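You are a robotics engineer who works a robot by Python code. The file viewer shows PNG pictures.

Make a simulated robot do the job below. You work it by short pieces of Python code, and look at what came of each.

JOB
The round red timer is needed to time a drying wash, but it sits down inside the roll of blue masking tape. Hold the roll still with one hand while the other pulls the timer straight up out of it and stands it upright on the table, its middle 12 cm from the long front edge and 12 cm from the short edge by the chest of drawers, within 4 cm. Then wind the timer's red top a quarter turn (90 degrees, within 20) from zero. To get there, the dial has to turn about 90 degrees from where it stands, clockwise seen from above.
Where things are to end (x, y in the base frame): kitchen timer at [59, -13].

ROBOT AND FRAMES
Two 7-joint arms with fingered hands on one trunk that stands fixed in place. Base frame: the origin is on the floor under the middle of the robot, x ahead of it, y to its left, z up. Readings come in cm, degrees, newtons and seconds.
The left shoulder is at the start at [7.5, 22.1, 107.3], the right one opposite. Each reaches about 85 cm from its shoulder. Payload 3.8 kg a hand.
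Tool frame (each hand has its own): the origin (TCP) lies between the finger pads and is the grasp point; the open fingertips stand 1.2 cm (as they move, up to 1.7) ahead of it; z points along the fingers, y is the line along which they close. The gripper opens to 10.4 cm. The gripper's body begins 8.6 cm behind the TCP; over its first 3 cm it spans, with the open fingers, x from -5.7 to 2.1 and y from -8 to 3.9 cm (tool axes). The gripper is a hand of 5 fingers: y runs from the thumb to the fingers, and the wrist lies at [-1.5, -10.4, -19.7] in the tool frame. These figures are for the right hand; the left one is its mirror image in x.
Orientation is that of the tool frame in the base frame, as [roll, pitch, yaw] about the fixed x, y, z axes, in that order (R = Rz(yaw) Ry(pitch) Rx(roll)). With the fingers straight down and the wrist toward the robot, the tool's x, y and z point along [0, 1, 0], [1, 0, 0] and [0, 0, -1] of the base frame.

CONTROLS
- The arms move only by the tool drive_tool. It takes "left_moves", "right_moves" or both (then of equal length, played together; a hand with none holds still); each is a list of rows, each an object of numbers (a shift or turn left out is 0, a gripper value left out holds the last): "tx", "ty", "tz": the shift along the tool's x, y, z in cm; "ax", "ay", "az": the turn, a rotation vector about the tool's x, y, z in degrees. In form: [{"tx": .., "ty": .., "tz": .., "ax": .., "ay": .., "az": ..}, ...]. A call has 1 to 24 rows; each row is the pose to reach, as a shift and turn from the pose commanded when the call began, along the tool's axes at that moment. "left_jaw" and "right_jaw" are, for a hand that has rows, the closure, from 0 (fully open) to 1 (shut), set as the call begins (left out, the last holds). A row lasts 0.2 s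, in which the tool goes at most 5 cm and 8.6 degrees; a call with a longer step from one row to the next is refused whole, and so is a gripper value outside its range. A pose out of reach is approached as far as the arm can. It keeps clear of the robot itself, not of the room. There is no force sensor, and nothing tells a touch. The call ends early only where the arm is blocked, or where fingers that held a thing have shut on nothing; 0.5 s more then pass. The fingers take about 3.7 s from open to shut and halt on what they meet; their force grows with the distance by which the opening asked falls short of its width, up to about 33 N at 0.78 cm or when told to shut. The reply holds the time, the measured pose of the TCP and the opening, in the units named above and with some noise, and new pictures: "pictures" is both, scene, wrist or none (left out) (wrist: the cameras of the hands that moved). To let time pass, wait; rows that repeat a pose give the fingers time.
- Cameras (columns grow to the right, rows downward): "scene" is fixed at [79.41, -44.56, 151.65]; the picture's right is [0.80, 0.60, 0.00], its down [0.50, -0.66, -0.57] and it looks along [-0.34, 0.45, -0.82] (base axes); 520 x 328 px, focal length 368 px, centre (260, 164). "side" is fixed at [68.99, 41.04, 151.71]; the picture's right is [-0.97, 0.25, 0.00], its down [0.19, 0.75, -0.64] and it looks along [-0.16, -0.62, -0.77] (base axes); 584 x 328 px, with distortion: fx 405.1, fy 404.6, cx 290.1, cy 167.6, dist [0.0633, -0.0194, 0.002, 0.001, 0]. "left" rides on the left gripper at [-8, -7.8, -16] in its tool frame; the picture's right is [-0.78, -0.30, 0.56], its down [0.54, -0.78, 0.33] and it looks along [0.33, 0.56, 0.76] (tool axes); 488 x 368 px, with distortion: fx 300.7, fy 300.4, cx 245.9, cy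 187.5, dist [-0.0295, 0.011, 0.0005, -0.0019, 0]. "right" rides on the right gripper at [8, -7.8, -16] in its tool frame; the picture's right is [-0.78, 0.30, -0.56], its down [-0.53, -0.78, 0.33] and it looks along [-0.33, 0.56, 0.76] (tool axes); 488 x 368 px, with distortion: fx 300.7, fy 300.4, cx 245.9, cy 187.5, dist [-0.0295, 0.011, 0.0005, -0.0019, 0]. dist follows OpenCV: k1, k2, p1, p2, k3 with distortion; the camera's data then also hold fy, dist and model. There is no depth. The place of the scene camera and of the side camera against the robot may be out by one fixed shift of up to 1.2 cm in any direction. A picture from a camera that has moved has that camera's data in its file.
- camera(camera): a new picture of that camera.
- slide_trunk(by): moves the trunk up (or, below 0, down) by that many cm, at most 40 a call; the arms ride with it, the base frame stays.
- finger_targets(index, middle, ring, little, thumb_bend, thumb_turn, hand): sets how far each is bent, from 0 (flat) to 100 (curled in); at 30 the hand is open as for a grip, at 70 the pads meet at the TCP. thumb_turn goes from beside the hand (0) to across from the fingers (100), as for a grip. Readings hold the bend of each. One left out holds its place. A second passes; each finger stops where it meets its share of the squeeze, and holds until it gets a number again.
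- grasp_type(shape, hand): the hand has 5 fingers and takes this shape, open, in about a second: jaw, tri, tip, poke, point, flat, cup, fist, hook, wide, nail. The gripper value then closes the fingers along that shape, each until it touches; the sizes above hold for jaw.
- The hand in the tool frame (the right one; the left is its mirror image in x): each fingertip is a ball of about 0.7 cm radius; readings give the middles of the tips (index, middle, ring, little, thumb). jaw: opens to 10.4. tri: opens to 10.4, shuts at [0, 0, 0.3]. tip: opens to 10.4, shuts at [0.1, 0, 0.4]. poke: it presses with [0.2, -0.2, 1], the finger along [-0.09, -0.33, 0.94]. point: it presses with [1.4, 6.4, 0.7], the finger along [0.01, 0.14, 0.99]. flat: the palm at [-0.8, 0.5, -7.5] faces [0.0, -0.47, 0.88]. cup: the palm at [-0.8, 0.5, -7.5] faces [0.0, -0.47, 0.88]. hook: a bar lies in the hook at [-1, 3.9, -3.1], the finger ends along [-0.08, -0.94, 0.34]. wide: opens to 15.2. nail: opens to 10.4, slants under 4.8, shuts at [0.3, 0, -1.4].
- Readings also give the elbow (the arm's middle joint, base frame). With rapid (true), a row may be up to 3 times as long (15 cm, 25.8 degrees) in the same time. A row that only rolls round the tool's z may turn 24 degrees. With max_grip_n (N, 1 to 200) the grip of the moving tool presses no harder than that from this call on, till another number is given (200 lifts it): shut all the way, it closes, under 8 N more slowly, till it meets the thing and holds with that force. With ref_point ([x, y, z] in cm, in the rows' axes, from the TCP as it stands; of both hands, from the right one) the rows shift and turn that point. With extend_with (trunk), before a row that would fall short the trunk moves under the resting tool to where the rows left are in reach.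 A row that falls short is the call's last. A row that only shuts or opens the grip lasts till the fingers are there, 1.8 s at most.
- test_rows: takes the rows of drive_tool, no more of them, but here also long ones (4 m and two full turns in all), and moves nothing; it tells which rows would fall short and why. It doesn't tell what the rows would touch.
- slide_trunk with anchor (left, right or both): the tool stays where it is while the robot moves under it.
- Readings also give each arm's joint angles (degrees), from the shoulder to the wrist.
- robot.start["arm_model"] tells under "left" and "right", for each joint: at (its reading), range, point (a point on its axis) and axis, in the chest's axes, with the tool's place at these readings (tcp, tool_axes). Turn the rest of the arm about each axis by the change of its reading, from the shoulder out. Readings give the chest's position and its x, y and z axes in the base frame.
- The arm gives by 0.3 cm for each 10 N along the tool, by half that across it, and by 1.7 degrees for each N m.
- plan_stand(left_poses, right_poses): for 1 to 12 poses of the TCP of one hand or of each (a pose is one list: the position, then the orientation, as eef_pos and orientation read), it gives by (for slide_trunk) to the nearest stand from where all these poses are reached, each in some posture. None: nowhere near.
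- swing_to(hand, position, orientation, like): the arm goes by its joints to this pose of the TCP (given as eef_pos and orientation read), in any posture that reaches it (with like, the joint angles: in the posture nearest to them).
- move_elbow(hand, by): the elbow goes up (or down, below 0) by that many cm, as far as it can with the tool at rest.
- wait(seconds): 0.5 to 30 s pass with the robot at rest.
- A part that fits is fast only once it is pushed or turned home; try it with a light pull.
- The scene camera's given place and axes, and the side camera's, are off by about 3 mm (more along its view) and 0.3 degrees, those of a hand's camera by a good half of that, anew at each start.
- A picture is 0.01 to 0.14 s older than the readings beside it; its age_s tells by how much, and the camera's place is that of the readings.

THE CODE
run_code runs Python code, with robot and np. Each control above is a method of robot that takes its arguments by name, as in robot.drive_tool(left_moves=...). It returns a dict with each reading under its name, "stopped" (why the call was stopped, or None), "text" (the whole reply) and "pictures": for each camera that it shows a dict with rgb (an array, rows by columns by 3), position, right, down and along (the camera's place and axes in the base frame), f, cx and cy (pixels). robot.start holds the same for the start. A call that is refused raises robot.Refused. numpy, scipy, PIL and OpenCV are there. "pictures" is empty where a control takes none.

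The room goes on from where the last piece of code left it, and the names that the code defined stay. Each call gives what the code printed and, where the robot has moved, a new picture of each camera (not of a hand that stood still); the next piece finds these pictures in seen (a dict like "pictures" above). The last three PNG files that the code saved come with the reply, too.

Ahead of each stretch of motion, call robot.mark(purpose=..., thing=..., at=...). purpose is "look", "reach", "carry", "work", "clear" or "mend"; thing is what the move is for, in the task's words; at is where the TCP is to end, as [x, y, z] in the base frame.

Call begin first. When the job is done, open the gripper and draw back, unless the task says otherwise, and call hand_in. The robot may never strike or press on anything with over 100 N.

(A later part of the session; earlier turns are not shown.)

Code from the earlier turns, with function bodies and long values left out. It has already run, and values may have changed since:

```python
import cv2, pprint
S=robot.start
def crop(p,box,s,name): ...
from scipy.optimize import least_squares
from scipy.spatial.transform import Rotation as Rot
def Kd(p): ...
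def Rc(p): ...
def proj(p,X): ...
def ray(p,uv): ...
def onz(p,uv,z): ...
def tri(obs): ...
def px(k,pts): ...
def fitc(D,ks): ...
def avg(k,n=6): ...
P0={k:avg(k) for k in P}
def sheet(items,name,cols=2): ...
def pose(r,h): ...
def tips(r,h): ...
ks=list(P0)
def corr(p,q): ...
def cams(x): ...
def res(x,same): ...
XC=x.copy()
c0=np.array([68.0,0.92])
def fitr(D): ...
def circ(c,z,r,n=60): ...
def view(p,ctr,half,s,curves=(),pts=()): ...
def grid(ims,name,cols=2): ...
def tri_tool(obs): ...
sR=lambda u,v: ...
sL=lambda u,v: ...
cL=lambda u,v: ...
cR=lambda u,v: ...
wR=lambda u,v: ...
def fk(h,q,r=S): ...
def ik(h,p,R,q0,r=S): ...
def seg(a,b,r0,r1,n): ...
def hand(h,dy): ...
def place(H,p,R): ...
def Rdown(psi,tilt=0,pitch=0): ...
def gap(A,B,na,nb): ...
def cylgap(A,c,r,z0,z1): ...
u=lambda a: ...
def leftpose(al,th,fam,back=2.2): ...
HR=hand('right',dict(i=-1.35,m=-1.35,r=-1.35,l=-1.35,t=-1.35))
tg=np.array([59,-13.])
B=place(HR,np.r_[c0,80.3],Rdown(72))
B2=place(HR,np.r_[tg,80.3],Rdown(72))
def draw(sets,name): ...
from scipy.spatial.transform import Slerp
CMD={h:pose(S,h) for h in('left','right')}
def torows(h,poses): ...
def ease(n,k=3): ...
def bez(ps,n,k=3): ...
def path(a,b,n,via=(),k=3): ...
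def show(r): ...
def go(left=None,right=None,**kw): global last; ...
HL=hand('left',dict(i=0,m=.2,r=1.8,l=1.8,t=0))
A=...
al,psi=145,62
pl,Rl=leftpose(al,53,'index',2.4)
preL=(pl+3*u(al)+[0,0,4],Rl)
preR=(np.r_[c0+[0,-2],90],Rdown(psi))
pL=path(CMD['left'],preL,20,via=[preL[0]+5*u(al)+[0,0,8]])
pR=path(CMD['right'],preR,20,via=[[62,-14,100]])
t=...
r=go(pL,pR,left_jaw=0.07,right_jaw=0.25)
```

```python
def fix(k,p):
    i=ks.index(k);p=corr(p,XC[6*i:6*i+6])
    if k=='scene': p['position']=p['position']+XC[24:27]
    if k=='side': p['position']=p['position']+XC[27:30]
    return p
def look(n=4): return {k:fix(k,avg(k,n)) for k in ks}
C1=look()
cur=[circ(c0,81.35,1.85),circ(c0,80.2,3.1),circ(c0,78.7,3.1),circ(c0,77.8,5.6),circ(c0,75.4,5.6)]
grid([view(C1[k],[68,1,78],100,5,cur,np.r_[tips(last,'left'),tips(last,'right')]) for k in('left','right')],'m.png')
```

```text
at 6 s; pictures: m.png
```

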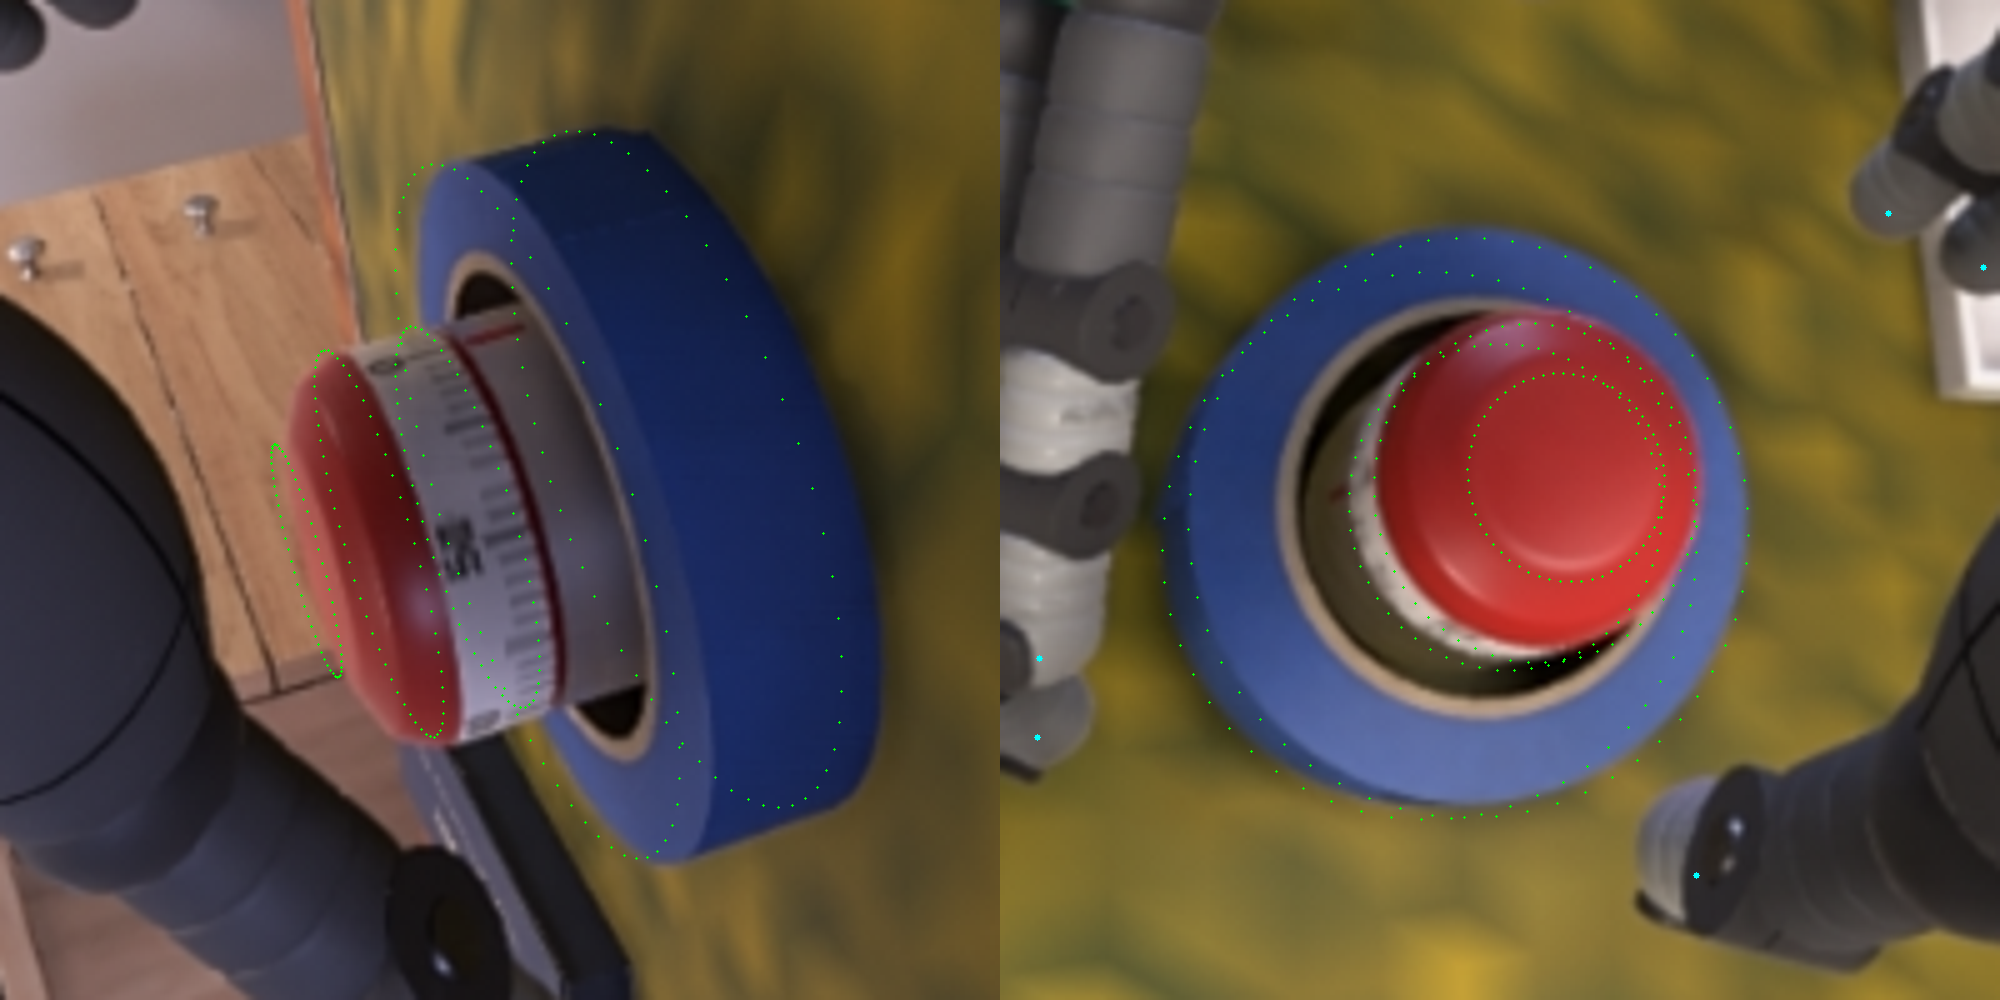

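```python
P1={k:avg(k,3) for k in('left','right')}
def unview(p,ctr,half,s,pts,ox=0,oy=0):
    uu=proj(p,ctr)[0];return (np.array(pts,float)-[ox,oy])/s+[int(uu[0]-half),int(uu[1]-half)]
vl=lambda pts:unview(C1['left'],[68,1,78],100,5,pts);vr=lambda pts:unview(C1['right'],[68,1,78],100,5,pts,1000)
N={'outer':{'left':vl([(420,230),(450,163),(520,195),(600,330),(665,500),(705,680),(710,790),(675,863),(610,825),(560,745)]),'right':vr([(1470,226),(1650,292),(1746,500),(1690,680),(1480,801),(1280,725),(1187,510),(1260,320)])},
'ring':{'left':vl([(452,300),(478,260),(530,300),(590,420),(635,570),(652,690),(628,750),(580,720)]),'right':vr([(1288,510),(1340,370),(1470,306),(1340,645),(1480,709),(1600,665)])},
'bottom':{'left':vl([(740,245),(800,365),(850,500),(880,640),(872,760)])},
'rw':{'left':vl([(362,375),(400,470),(435,570),(458,670),(460,720)]),'right':vr([(1378,490),(1410,585),(1480,637),(1550,646),(1400,395)])},
'wb':{'left':vl([(455,350),(495,430),(530,530),(552,630),(554,690)]),'right':vr([(1352,500),(1385,595),(1450,648),(1510,660)])}}
def cres(p,uv,c,z,r):
    Q=proj(p,circ(c,z,r,181));a=Q[:-1];d=np.diff(Q,axis=0)
    t=np.clip(((uv[:,None]-a)*d).sum(2)/(d*d).sum(1),0,1);E=uv[:,None]-(a+t[...,None]*d);D=np.linalg.norm(E,axis=2);j=D.argmin(1);i=np.arange(len(uv))
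    return D[i,j]*np.sign(d[j,0]*E[i,j,1]-d[j,1]*E[i,j,0])
def res2(x):
    r=list(res(x[:36],False));r+=list(x[36:48]/0.12)
    for i,k in enumerate(('left','right')):
        j=ks.index(k);p=corr(corr(P1[k],x[6*j:6*j+6]),x[36+6*i:42+6*i])
        for n,c,z,rad in(('outer',x[30:32],x[32],x[35]),('ring',x[30:32],x[32],x[34]),('bottom',x[30:32],x[33],x[35]),('rw',x[48:50],x[50],x[52]),('wb',x[48:50],x[51],x[52])):
            if k in N[n]: r+=list(cres(p,N[n][k],c,z,rad)/0.6)
    return np.array(r)
o=least_squares(res2,np.r_[XC[:32],77.4,75,XC[34:36],np.zeros(12),68,1,79.8,78.3,3.1]);x=o.x
print(o.cost,len(o.fun));print(x[:24].reshape(4,6).round(2),x[24:30].round(2),'\nroll',x[30:36].round(2),'\n',x[36:48].round(2),'\ntimer',x[48:].round(2))
X2=x.copy()
for k in('left','right'):
    for r_,p_ in((S,P0[k]),(last,P1[k])):
        p,R=pose(r_,k);print(k,((p_['position']-p)@R).round(2),(p_['along']@R).round(3))
for i in range(3):
    r=robot.camera(camera='left');print(r.get('left_eef_pos'),r['pictures']['left']['position'])
```

```text
63.614220385636294 276
[[-0.08 -0.05  0.04  0.16  0.22  0.21]
 [ 0.25 -0.14 -0.17 -0.    0.06 -0.03]
 [-0.11  0.06 -0.2   0.1   0.14 -0.12]
 [ 0.09  0.03  0.09  0.22  0.15  0.27]] [-0.41 -0.01 -0.01 -0.36 -0.02 -0.35] 
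roll [68.06  1.02 77.62 75.18  3.96  5.62] 
 [-0.09  0.    0.09  0.02  0.13 -0.03  0.06  0.1  -0.02  0.08 -0.01  0.03] 
timer [68.09  0.94 80.18 78.69  3.1 ]
left [ -7.84  -7.74 -15.96] [0.332 0.558 0.76 ]
left [ -8.19  -7.91 -16.07] [0.334 0.554 0.762]
right [  8.09  -7.83 -15.94] [-0.335  0.555  0.762]
right [  8.23  -7.75 -16.01] [-0.335  0.555  0.761]
None [53.64 20.58 84.31]
None [53.64 20.58 84.31]
None [53.64 20.58 84.31]
at 6 s; pictures: none, as the robot has not moved
```

```python
XC=X2[:36].copy();c0=np.array([68.06,1.0]);ZT=75.15
pl=np.r_[c0,76.85]+2.3*u(al)+[0,0.05,0]
robot.mark(purpose='reach',thing='roll of blue masking tape',at=pl.round(1).tolist())
r=go(left=path(CMD['left'],(pl,Rl),6),max_grip_n=8)
T=tips(r,'left')
if r['stopped'] is None and abs(r['left_eef_pos'][2]-76.85)<0.3:
    last=robot.finger_targets(index=37,middle=34,thumb_bend=37,hand='left');show(last)
```

```text
t 7.2 stopped None chest [3.61, 0.03, 108.12]
left [66.14  2.06 76.96] [179.9, -53.0, -35.1] err [-0.04 -0.31  0.11] [-0.   0.  -0.2] w 14.11 [18.0, 19.0, 17.0, 6.0, 0.0, 100.0] q [61.6, 23.6, -46.3, 65.6, 100.7, -59.1, -132.9] elbow [29.74, 32.04, 90.43]
   tips [[-0.62, 7.77, -1.01], [1.08, 7.74, -0.92], [2.81, 7.85, -1.24], [4.38, 7.43, -3.27], [0.01, -7.85, -1.01]] 
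   base [[60.7, -3.61, 77.08], [61.61, -4.22, 78.38], [62.19, -4.76, 79.96], [61.88, -4.02, 82.43], [70.01, 8.94, 77.57]]
right [68.01 -1.07 89.97] [-179.8, 0.0, 152.0] err [ 0.01  0.01 -0.03] [-0.2  0.1 -0. ] w 7.82 [41.0, 40.0, 40.0, 40.0, 39.0, 99.0] q [86.8, 10.1, -47.9, 53.5, 70.5, -76.9, -30.3] elbow [35.86, -25.1, 100.92]
   tips [[0.62, 4.46, 0.39], [-1.13, 4.61, 0.35], [-2.71, 4.68, 0.02], [-4.26, 4.81, -1.45], [0.03, -4.77, 0.29]] 
   base [[69.56, 3.16, 89.56], [71.17, 2.47, 89.6], [72.6, 1.79, 89.93], [74.03, 1.18, 91.4], [65.74, -5.27, 89.7]]
t 8.4 stopped None chest [3.62, 0.03, 108.12]
left [66.09  2.01 76.91] [179.9, -53.0, -35.1] err [-0.09 -0.36  0.06] [-0.   0.  -0.2] w 11.49 [25.0, 24.0, 17.0, 6.0, 21.0, 100.0] q [61.5, 23.6, -46.3, 65.8, 100.6, -59.0, -132.8] elbow [29.74, 32.04, 90.43]
   tips [[-0.67, 6.96, -0.26], [1.12, 7.0, -0.2], [2.81, 7.85, -1.24], [4.38, 7.43, -3.27], [1.62, -5.93, -0.06]] 
   base [[61.58, -3.33, 76.54], [62.48, -4.01, 77.93], [62.14, -4.81, 79.91], [61.83, -4.07, 82.38], [70.27, 6.32, 78.23]]
right [68.01 -1.06 89.96] [-179.8, 0.0, 152.0] err [ 0.01  0.02 -0.04] [-0.2  0.1 -0. ] w 7.82 [41.0, 40.0, 40.0, 40.0, 39.0, 99.0] q [86.8, 10.1, -47.9, 53.5, 70.5, -76.9, -30.3] elbow [35.86, -25.1, 100.92]
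   tips [[0.62, 4.46, 0.39], [-1.13, 4.61, 0.35], [-2.71, 4.68, 0.02], [-4.26, 4.81, -1.45], [0.03, -4.77, 0.29]] 
   base [[69.56, 3.17, 89.55], [71.17, 2.48, 89.59], [72.6, 1.8, 89.92], [74.03, 1.19, 91.39], [65.74, -5.26, 89.69]]
at 8 s; pictures: scene, left, side
```

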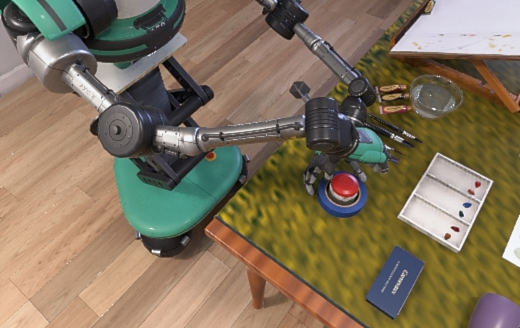

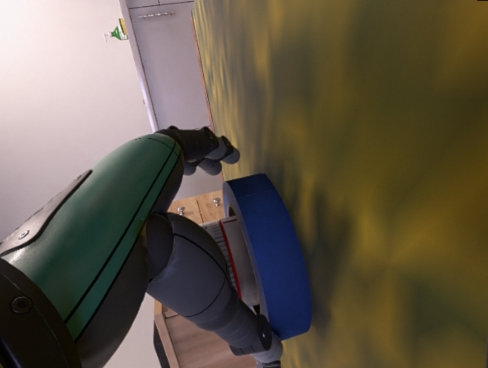

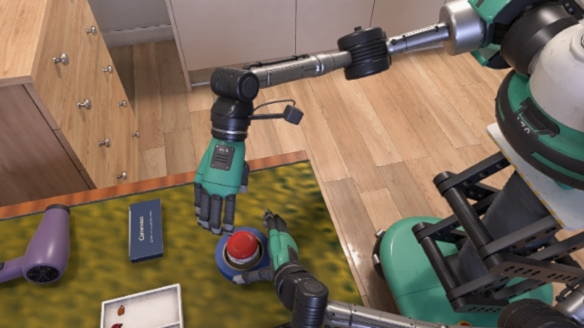

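```python
print(robot.test_rows(left_moves=[{'tx':0}])['text'])
C2=look()
cur=[circ(c0,77.55,5.6),circ(c0,75.15,5.6)]
grid([view(C2[k],[68,1,78],h,s,cur,tips(last,'left')) for k,h,s in(('left',130,3),('right',130,3),('side',48,8),('scene',48,8))],'m.png')
```

```text
every row is in reach
left fingertips at the last pose, as now bent (base frame): [[61.6, -3.0, 76.5], [62.5, -3.7, 77.9], [62.2, -4.5, 79.8], [61.9, -3.8, 82.4], [70.2, 6.6, 78.2]]
at 8 s; pictures: scene, side, m.png
```

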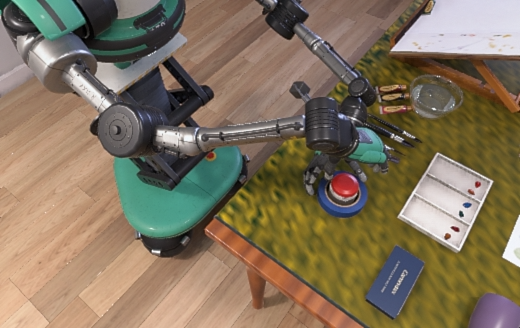

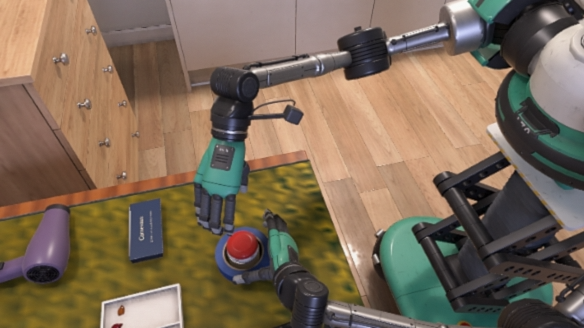

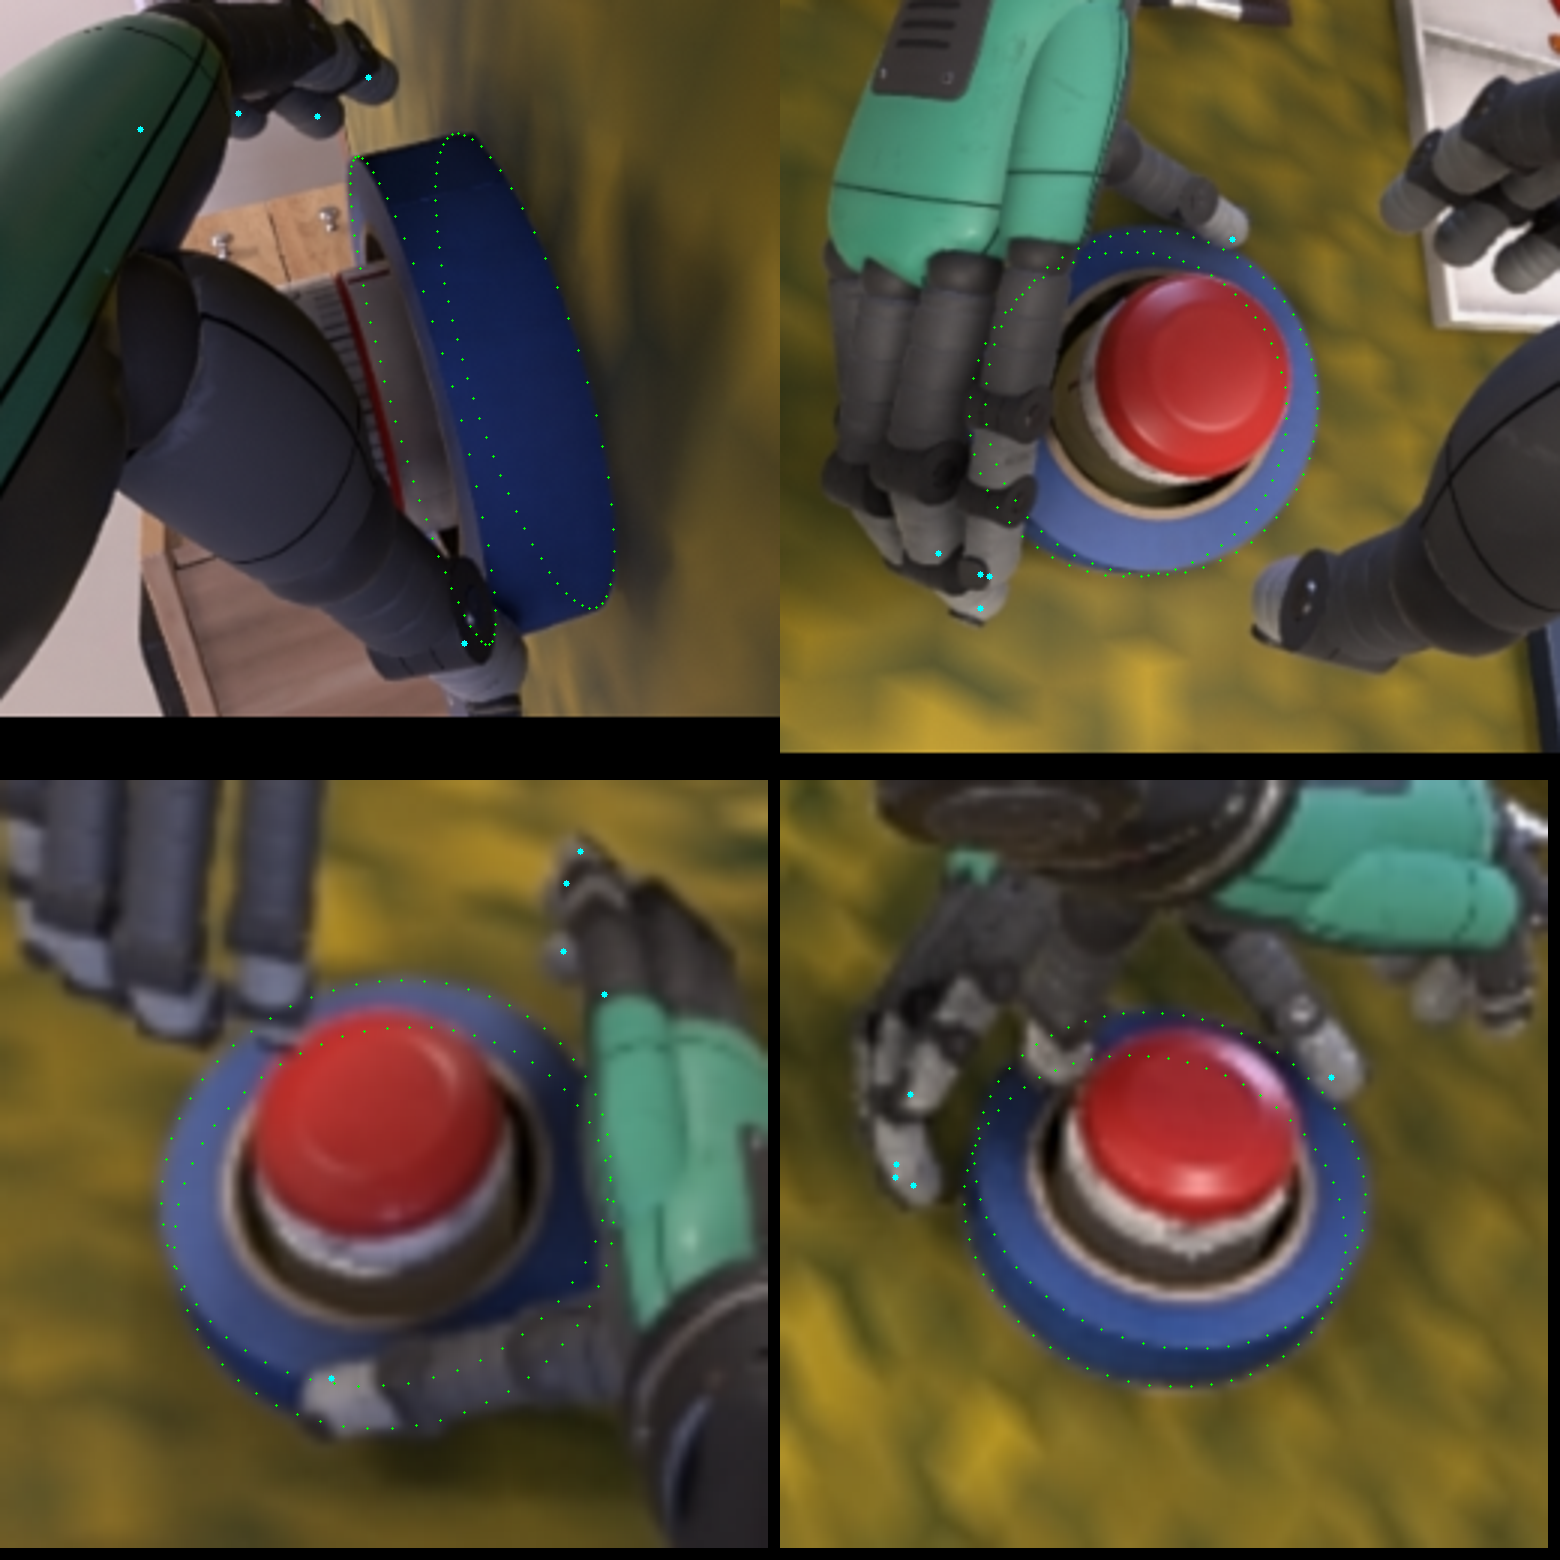

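```python
robot.mark(purpose='mend',thing='roll of blue masking tape',at=pl.round(1).tolist())
last=robot.finger_targets(index=30,middle=28,thumb_bend=14,thumb_turn=92,hand='left');show(last);print(last['text'][:400])
C2=look(2)
grid([view(C2[k],[68,1,78],h,s,cur,tips(last,'left')) for k,h,s in(('left',130,3),('right',130,3),('side',48,8),('scene',48,8))],'m.png')
```

```text
t 9.7 stopped None chest [3.62, 0.02, 108.12]
left [66.11  2.11 76.9 ] [179.9, -53.0, -35.1] err [-0.07 -0.26  0.05] [-0.   0.  -0.2] w 11.47 [30.0, 28.0, 17.0, 6.0, 19.0, 100.0] q [61.5, 23.6, -46.3, 65.8, 100.6, -59.0, -132.8] elbow [29.74, 32.04, 90.43]
   tips [[-0.57, 6.0, 0.17], [1.12, 6.3, 0.4], [2.81, 7.85, -1.24], [4.38, 7.43, -3.27], [0.47, -6.9, -0.32]] 
   base [[62.48, -2.68, 76.35], [63.29, -3.61, 77.56], [62.16, -4.71, 79.9], [61.85, -3.97, 82.37], [70.11, 7.73, 77.46]]
right [68.01 -1.07 89.96] [-179.8, 0.0, 152.0] err [ 0.01  0.01 -0.04] [-0.2  0.1 -0. ] w 7.82 [41.0, 40.0, 40.0, 40.0, 39.0, 99.0] q [86.8, 10.1, -47.9, 53.5, 70.5, -76.9, -30.3] elbow [35.86, -25.1, 100.92]
   tips [[0.62, 4.46, 0.39], [-1.13, 4.61, 0.35], [-2.71, 4.68, 0.02], [-4.26, 4.81, -1.45], [0.03, -4.77, 0.29]] 
   base [[69.56, 3.16, 89.55], [71.17, 2.47, 89.59], [72.6, 1.79, 89.92], [74.03, 1.18, 91.39], [65.74, -5.27, 89.69]]
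time_s: 9.7
left_eef_pos: [66.11, 2.11, 76.9]
left_orientation: [179.9, -53.0, -35.1]
left_width: 11.47
left_shape: fingers
left_bend: [30.0, 28.0, 17.0, 6.0, 19.0, 100.0]
left_fingertips: [[-0.57, 6.0, 0.17], [1.12, 6.3, 0.4], [2.81, 7.85, -1.24], [4.38, 7.43, -3.27], [0.47, -6.9, -0.32]]
left_joint angles: [61.5, 23.6, -46.3, 65.8, 100.6, -59.0, -132.8]
left_elbow: [29.74, 32.04, 90.43]
right_ee
at 10 s; pictures: scene, side, m.png
```

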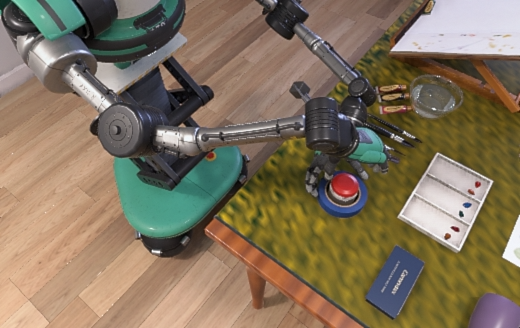

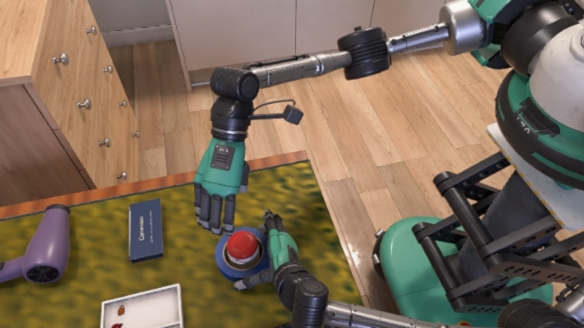

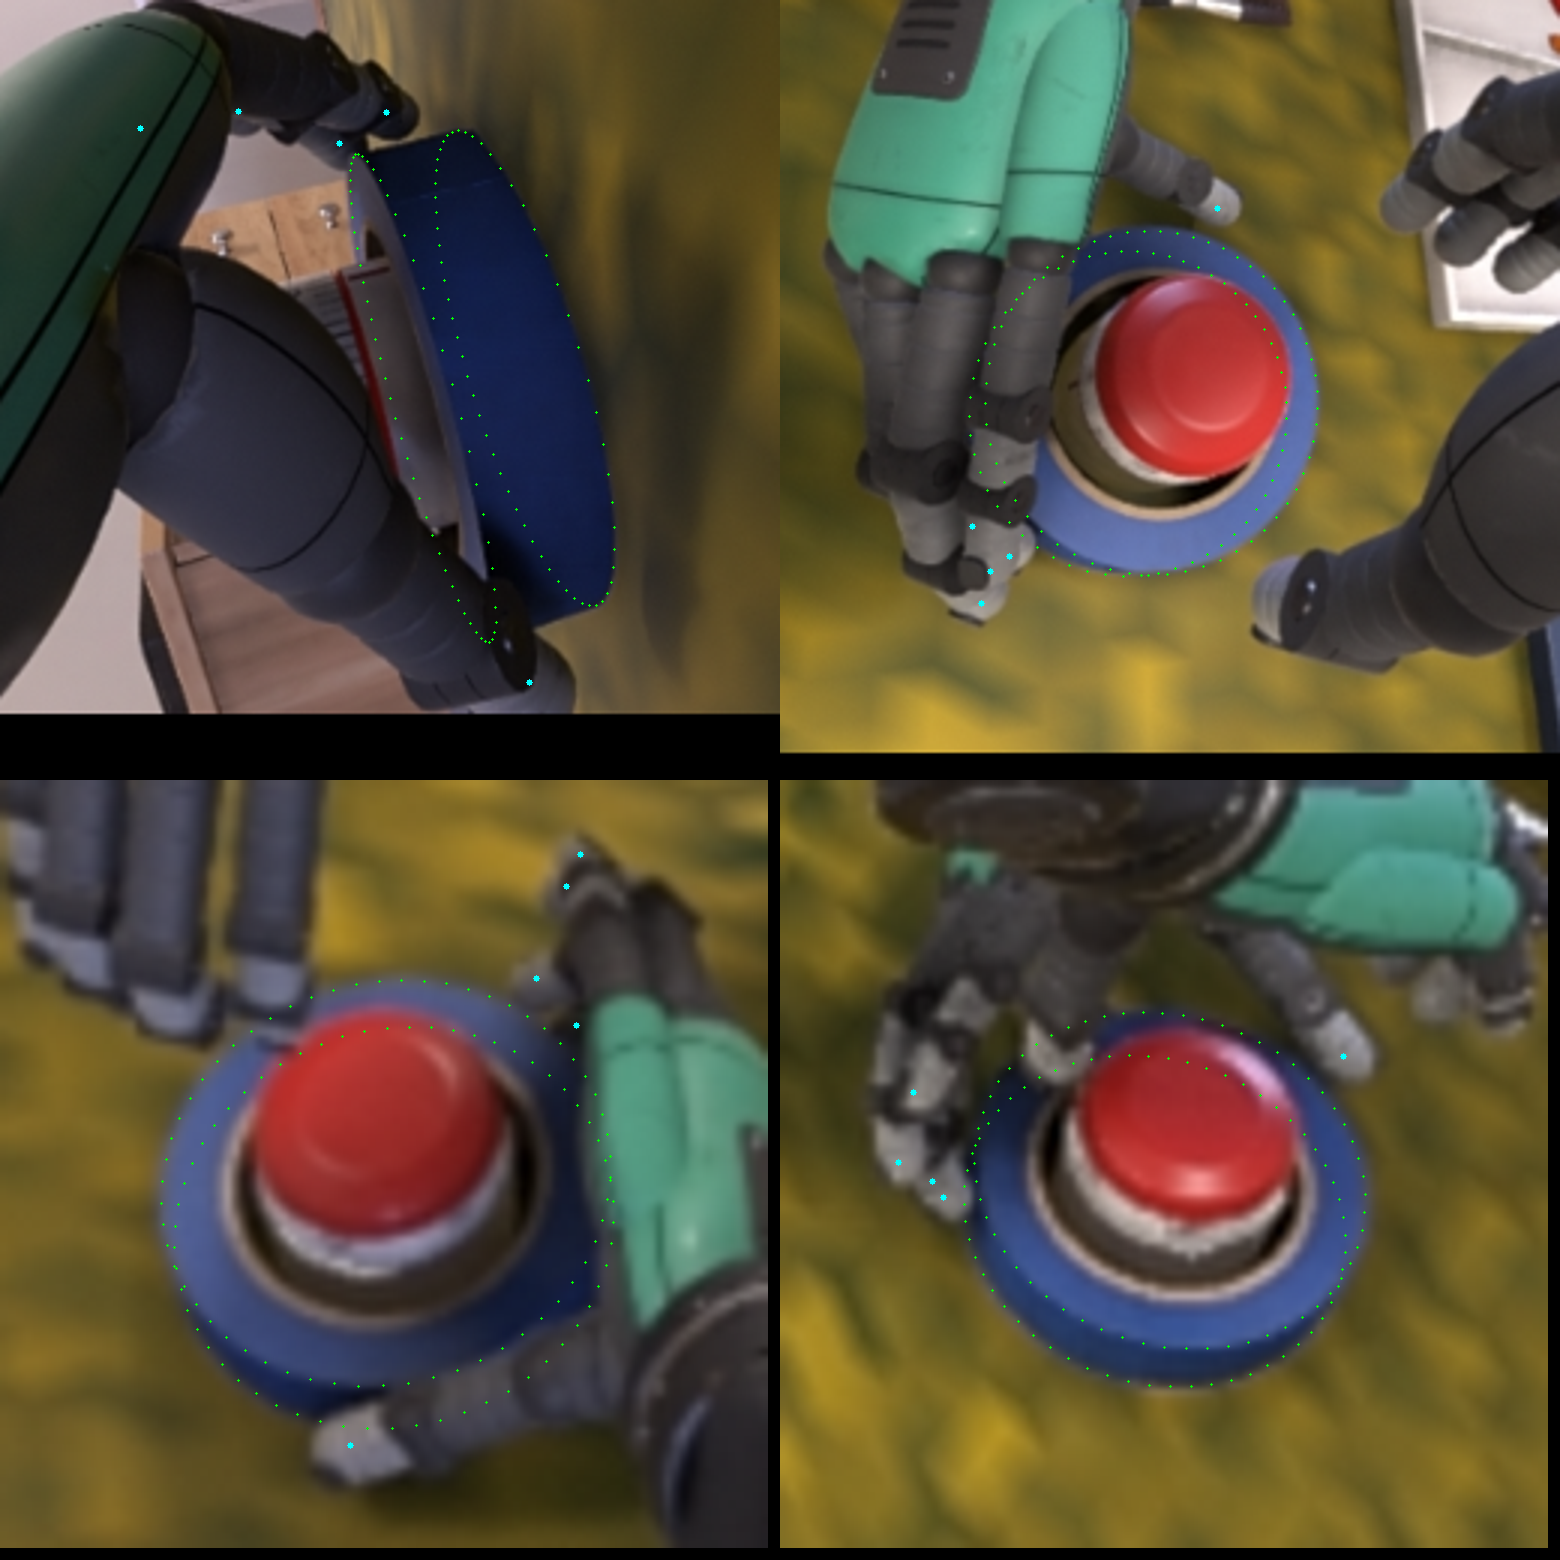

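```python
robot.mark(purpose='reach',thing='roll of blue masking tape',at=pl.round(1).tolist())
last=robot.finger_targets(index=39,middle=35,thumb_bend=36,thumb_turn=92,hand='left');show(last)
print(np.linalg.norm(tips(last,'left')[:,:2]-c0,axis=1))
C2=look(2)
grid([view(C2[k],[68,1,78],h,s,cur,tips(last,'left')) for k,h,s in(('left',130,3),('right',130,3),('side',48,8),('scene',48,8))],'m.png')
```

```text
t 11.0 stopped None chest [3.62, 0.02, 108.12]
left [66.11  2.11 76.9 ] [179.9, -53.0, -35.1] err [-0.07 -0.26  0.05] [-0.   0.  -0.2] w 10.55 [31.0, 36.0, 17.0, 6.0, 20.0, 91.0] q [61.5, 23.6, -46.4, 65.8, 100.6, -59.0, -132.8] elbow [29.74, 32.04, 90.43]
   tips [[-0.6, 5.63, 0.31], [1.16, 5.03, 0.39], [2.81, 7.85, -1.24], [4.38, 7.43, -3.27], [-1.07, -6.47, 0.0]] 
   base [[62.77, -2.43, 76.24], [64.04, -2.58, 77.6], [62.16, -4.71, 79.9], [61.85, -3.97, 82.37], [69.31, 7.77, 76.04]]
right [68.01 -1.07 89.96] [-179.8, 0.0, 152.0] err [ 0.01  0.01 -0.04] [-0.2  0.1 -0. ] w 7.82 [41.0, 40.0, 40.0, 40.0, 39.0, 99.0] q [86.8, 10.1, -47.9, 53.5, 70.5, -76.9, -30.3] elbow [35.86, -25.1, 100.92]
   tips [[0.62, 4.46, 0.39], [-1.13, 4.61, 0.35], [-2.71, 4.68, 0.02], [-4.26, 4.81, -1.45], [0.03, -4.77, 0.29]] 
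   base [[69.56, 3.16, 89.55], [71.17, 2.47, 89.59], [72.6, 1.79, 89.92], [74.03, 1.18, 91.39], [65.74, -5.27, 89.69]]
[6.30033857 5.38636019 8.20743723 7.95338821 6.8831098 ]
at 11 s; pictures: scene, left, side, m.png
```

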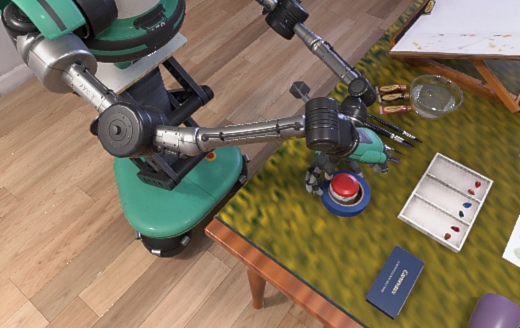

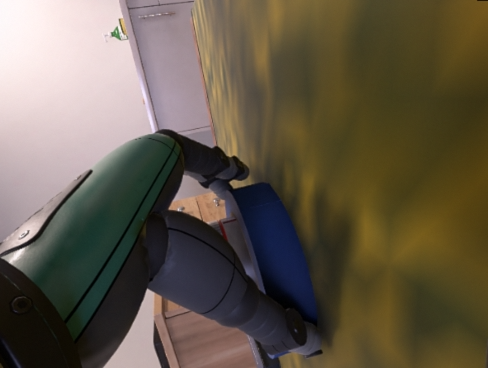

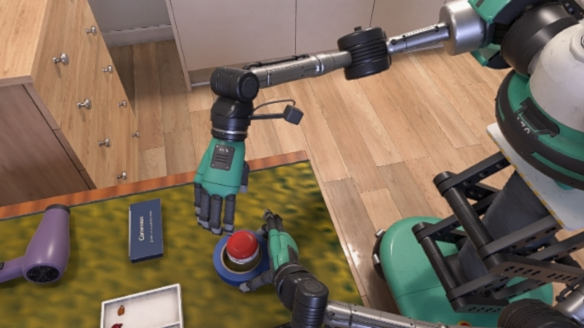

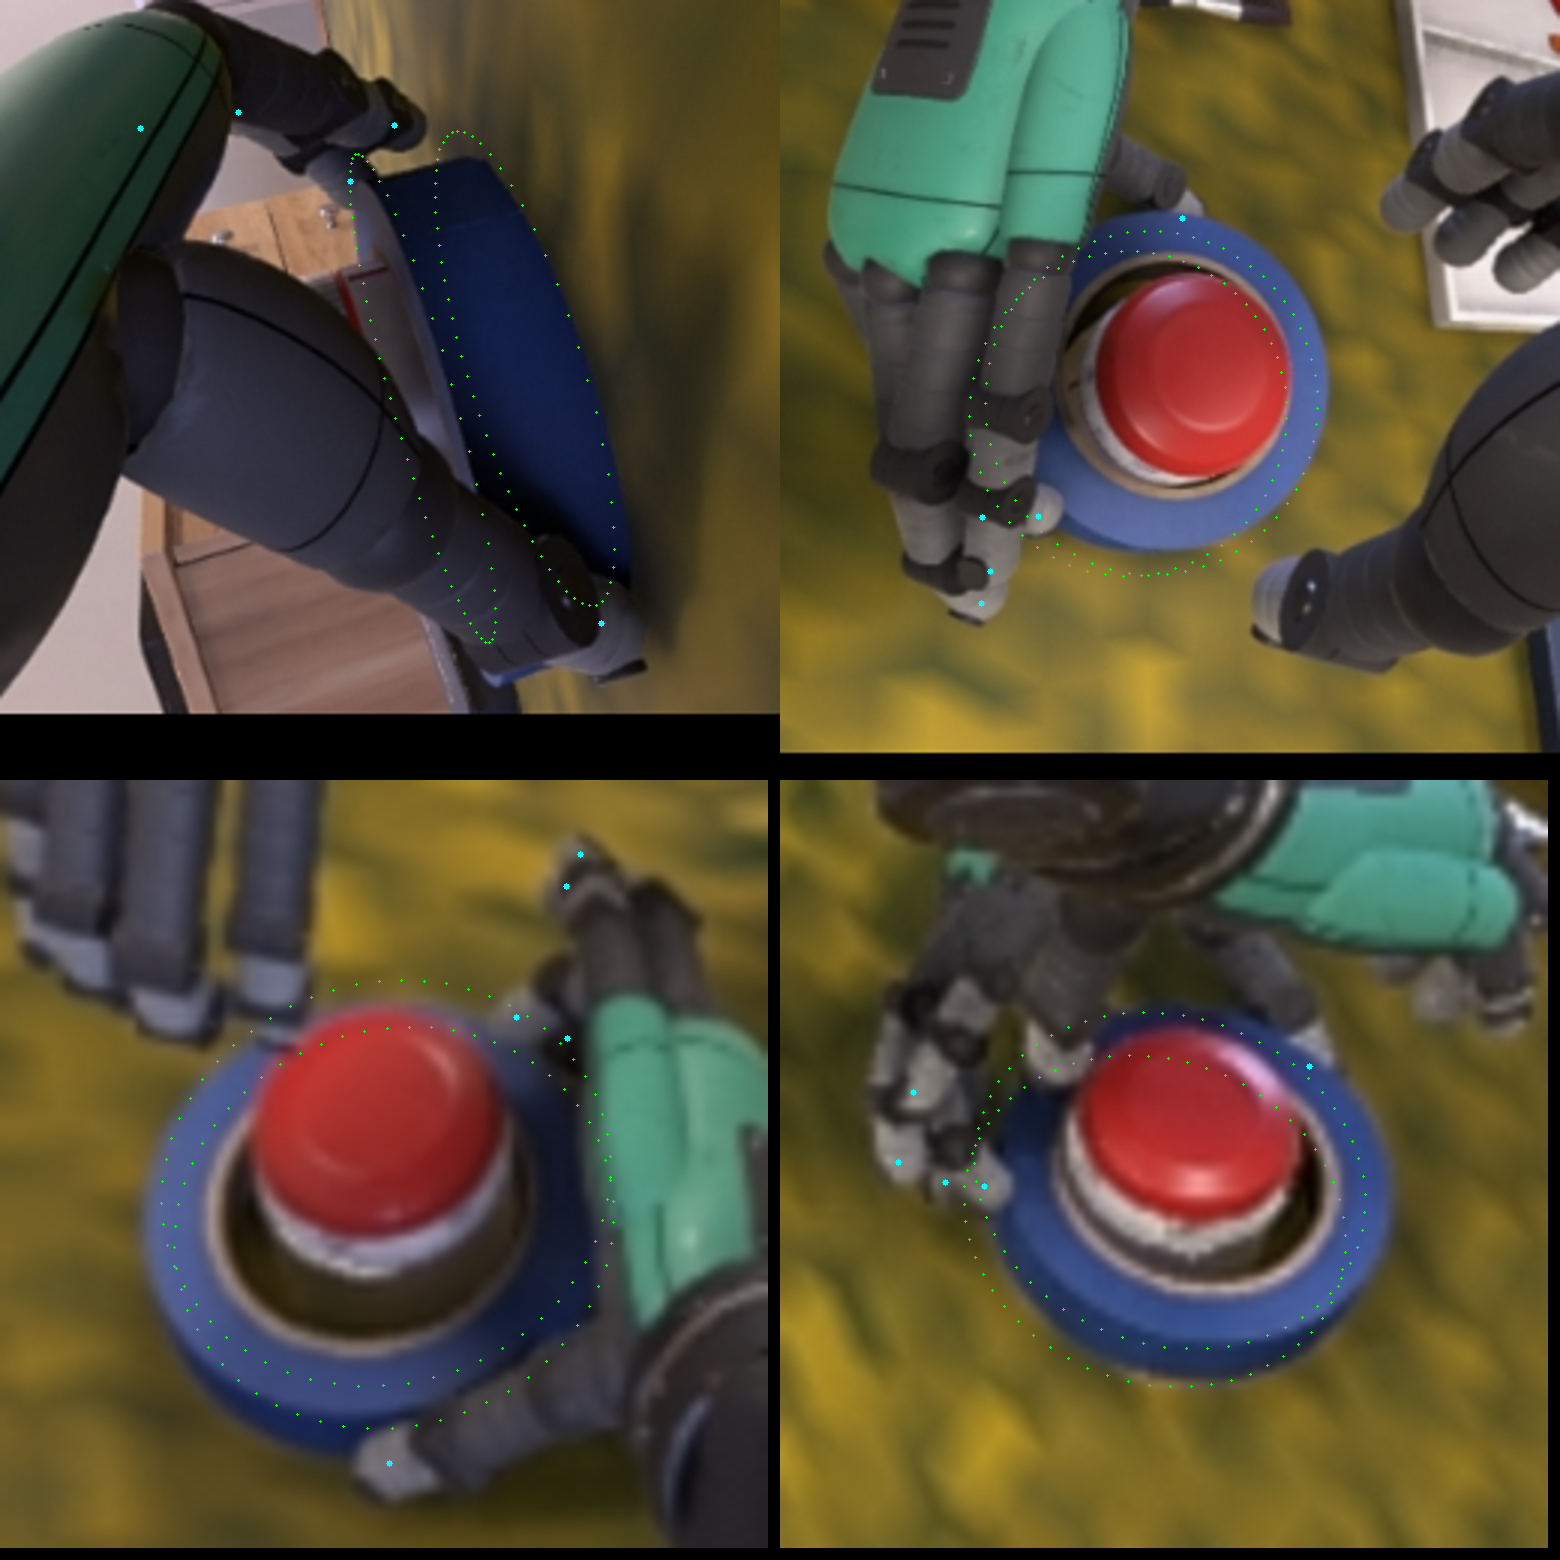

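```python
Rr=Rdown(psi);pg=np.array([68.03,1.08,79.95])
HL=hand('left',dict(i=-.2,m=-.9,r=1.9,l=1.8,t=0.5));A=place(HL,*pose(last,'left'))
pR=path(CMD['right'],(pg,Rr),8,via=[[68.03,1.08,88],[68.03,1.08,85]])
print([gap(A,place(HR,*b),HL[1],HR[1]) for b in pR],[cylgap(place(HR,*b),[68.09,.96],3.1,75,81).min().round(1) for b in pR])
robot.mark(purpose='reach',thing='round red timer',at=pg.tolist())
r=go(right=pR)
C2=look(2)
grid([view(C2[k],[68,1,78],h,s,cur,tips(last,'left')) for k,h,s in(('left',130,3),('right',130,3),('side',48,8),('scene',48,8))],'m.png')
```

```text
[(6.0, 'l1', 't2'), (5.0, 'l1', 't2'), (3.8, 'l1', 't2'), (2.9, 'l1', 't2'), (2.2, 'l2', 't2'), (2.1, 'l2', 't2'), (1.7, 'm2', 't2'), (1.2, 'm2', 't2')] [np.float64(7.3), np.float64(6.3), np.float64(4.8), np.float64(3.2), np.float64(1.6), np.float64(0.7), np.float64(0.4), np.float64(0.2)]
t 13.2 stopped None chest [3.61, 0.03, 108.14]
left [66.1   2.15 76.88] [179.9, -53.0, -35.1] err [-0.08 -0.22  0.03] [-0.   0.  -0.2] w 9.79 [36.0, 35.0, 17.0, 6.0, 18.0, 91.0] q [61.5, 23.7, -46.4, 65.8, 100.6, -59.0, -132.8] elbow [29.74, 32.04, 90.43]
   tips [[-0.63, 5.11, 0.41], [1.03, 5.3, 0.34], [2.81, 7.85, -1.24], [4.38, 7.43, -3.27], [-1.09, -6.11, -0.02]] 
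   base [[63.11, -2.0, 76.14], [63.78, -2.69, 77.5], [62.15, -4.67, 79.88], [61.84, -3.93, 82.35], [69.07, 7.53, 76.02]]
right [67.95  1.1  79.92] [-179.8, 0.0, 152.0] err [-0.08  0.02 -0.03] [-0.2  0.1  0. ] w 7.82 [41.0, 40.0, 40.0, 40.0, 39.0, 99.0] q [79.6, 7.1, -51.7, 48.5, 69.1, -66.4, -34.4] elbow [35.02, -23.56, 97.33]
   tips [[0.62, 4.46, 0.39], [-1.13, 4.61, 0.35], [-2.71, 4.68, 0.02], [-4.26, 4.81, -1.45], [0.03, -4.77, 0.29]] 
   base [[69.5, 5.33, 79.51], [71.11, 4.64, 79.55], [72.54, 3.96, 79.88], [73.97, 3.35, 81.35], [65.68, -3.1, 79.65]]
at 13 s; pictures: scene, right, left, side, m.png
```

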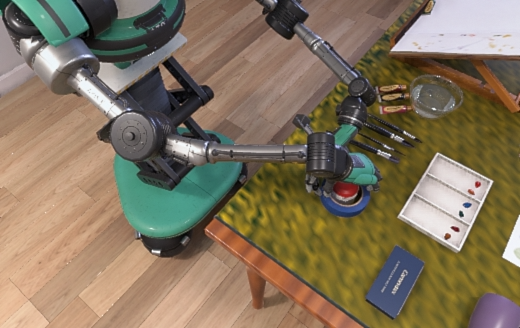

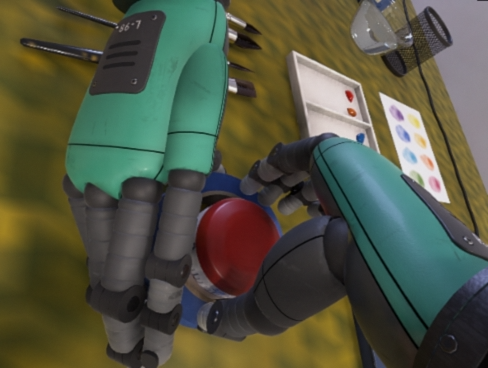

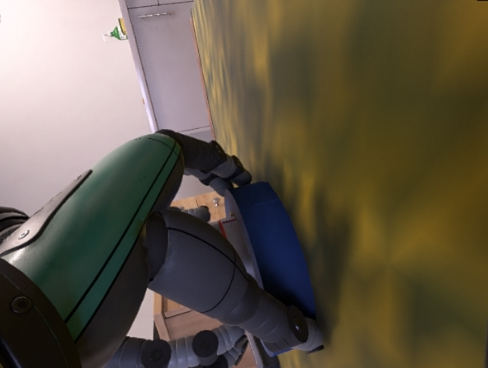

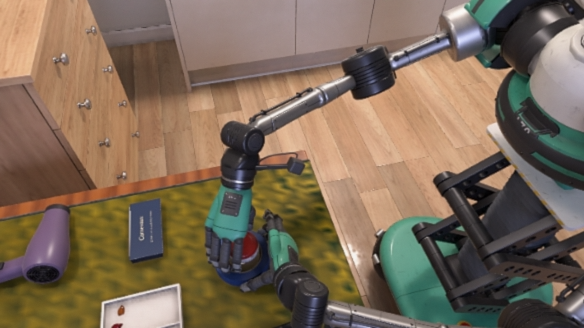

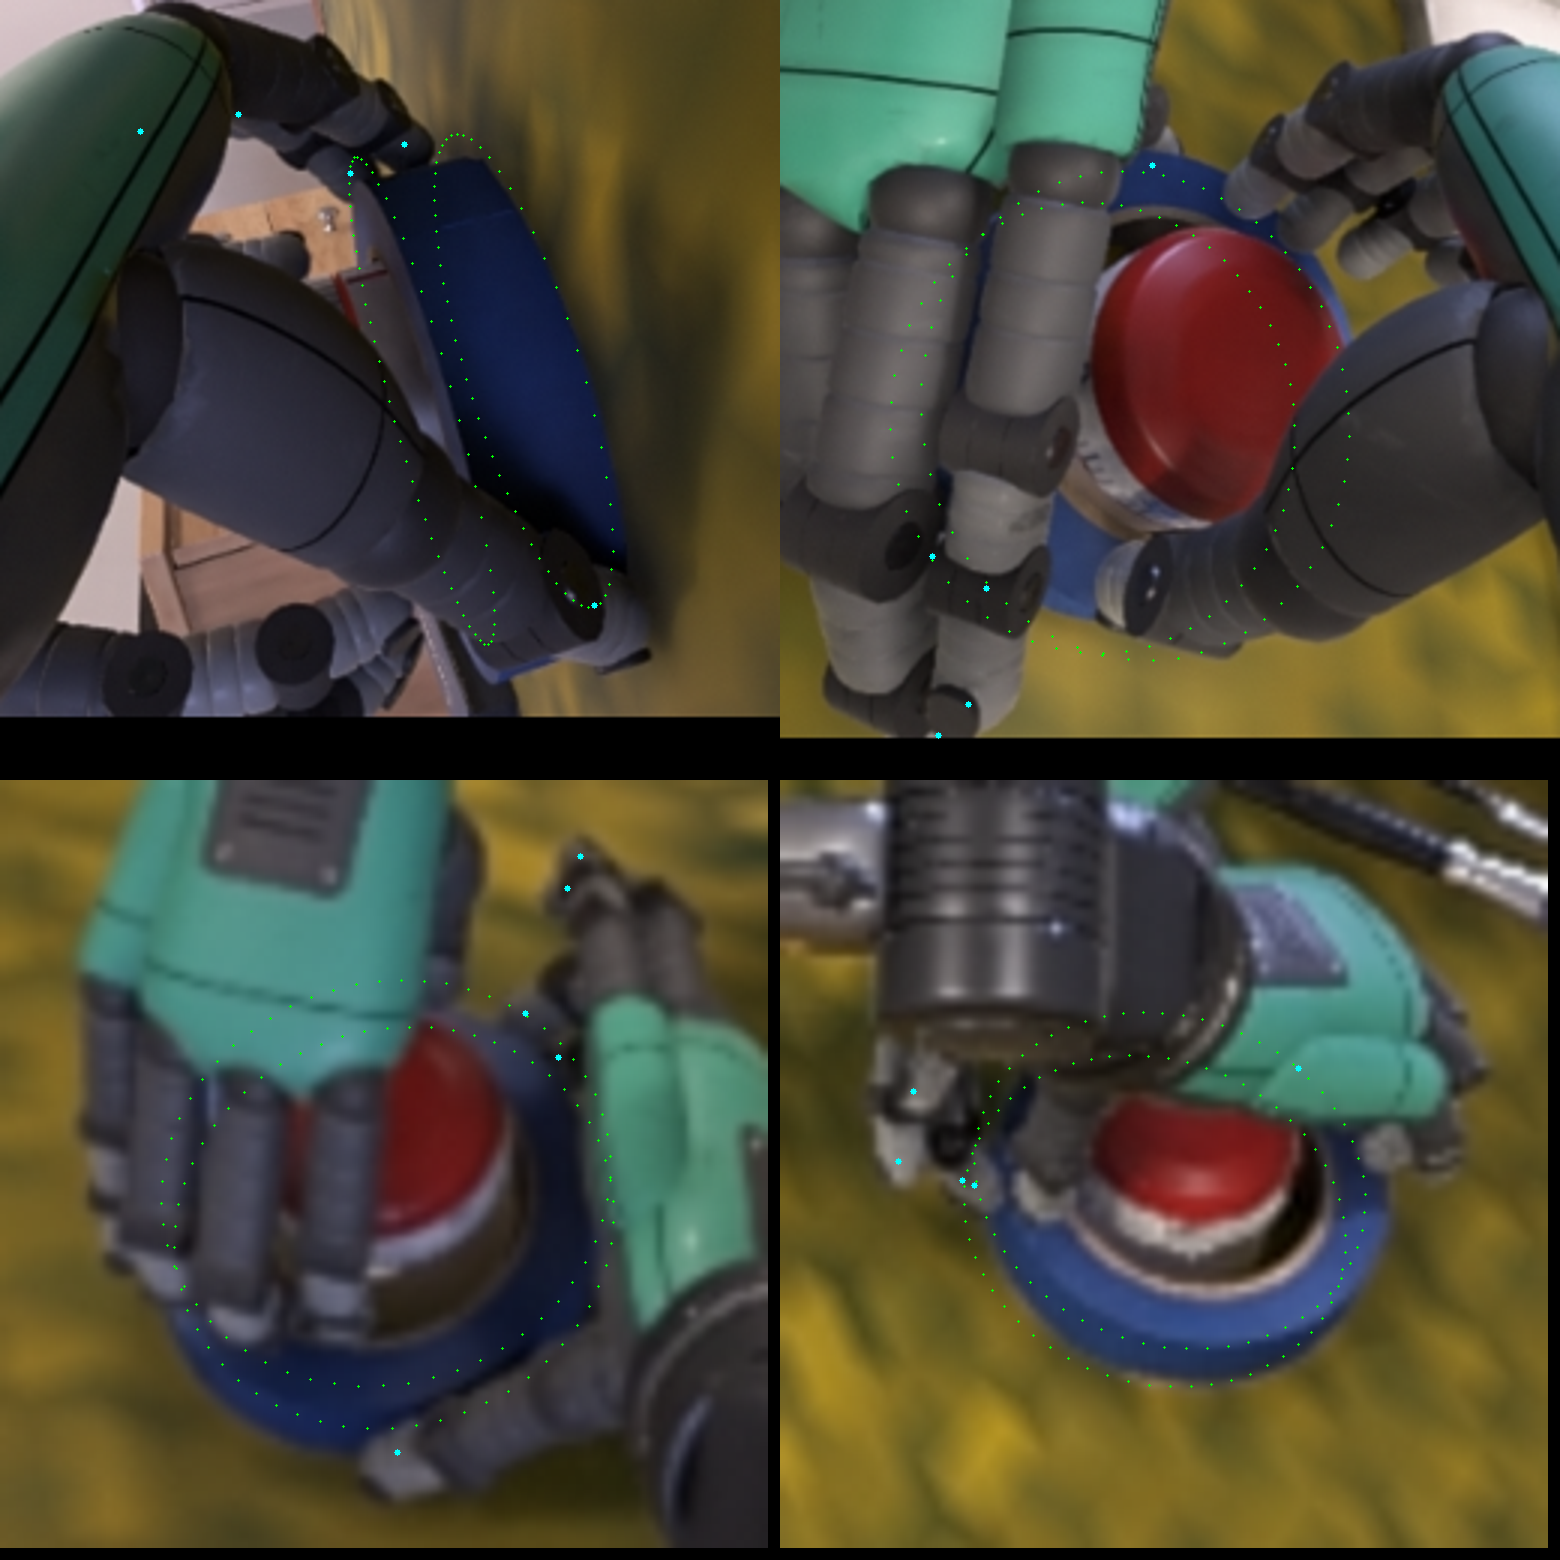

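```python
r=go(right=[CMD['right']],right_jaw=0.53,max_grip_n=16)
C3=look(2)
grid([view(C3[k],[68,1,78],h,s,[circ([68.09,.96],80.15,3.1)],tips(last,'right')) for k,h,s in(('left',130,3),('right',130,3),('side',48,8),('scene',48,8))],'m.png')
```

```text
t 14.6 stopped None chest [3.6, 0.02, 108.14]
left [66.08  2.11 76.92] [179.9, -53.0, -35.1] err [-0.1  -0.26  0.07] [-0.   0.  -0.2] w 9.65 [38.0, 35.0, 17.0, 6.0, 33.0, 92.0] q [61.5, 23.7, -46.4, 65.9, 100.6, -59.0, -132.8] elbow [29.74, 32.04, 90.43]
   tips [[-0.59, 4.77, 0.36], [1.03, 5.3, 0.34], [2.81, 7.85, -1.24], [4.38, 7.43, -3.27], [-1.01, -6.27, 0.1]] 
   base [[63.28, -1.75, 76.24], [63.76, -2.73, 77.54], [62.13, -4.71, 79.92], [61.82, -3.97, 82.39], [69.26, 7.54, 76.05]]
right [67.94  1.09 79.94] [-179.8, 0.0, 152.0] err [-0.09  0.01 -0.01] [-0.2  0.1  0. ] w 5.37 [49.0, 50.0, 55.0, 54.0, 49.0, 100.0] q [79.6, 7.1, -51.7, 48.6, 69.2, -66.4, -34.4] elbow [35.02, -23.56, 97.33]
   tips [[0.58, 3.41, 0.33], [-1.05, 3.34, 0.36], [-2.72, 2.69, 0.06], [-4.3, 3.05, -1.2], [-0.01, -3.57, 0.26]] 
   base [[69.03, 4.37, 79.6], [70.43, 3.54, 79.57], [71.6, 2.19, 79.87], [73.17, 1.77, 81.13], [66.27, -2.07, 79.69]]
at 15 s; pictures: scene, right, side, m.png
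```

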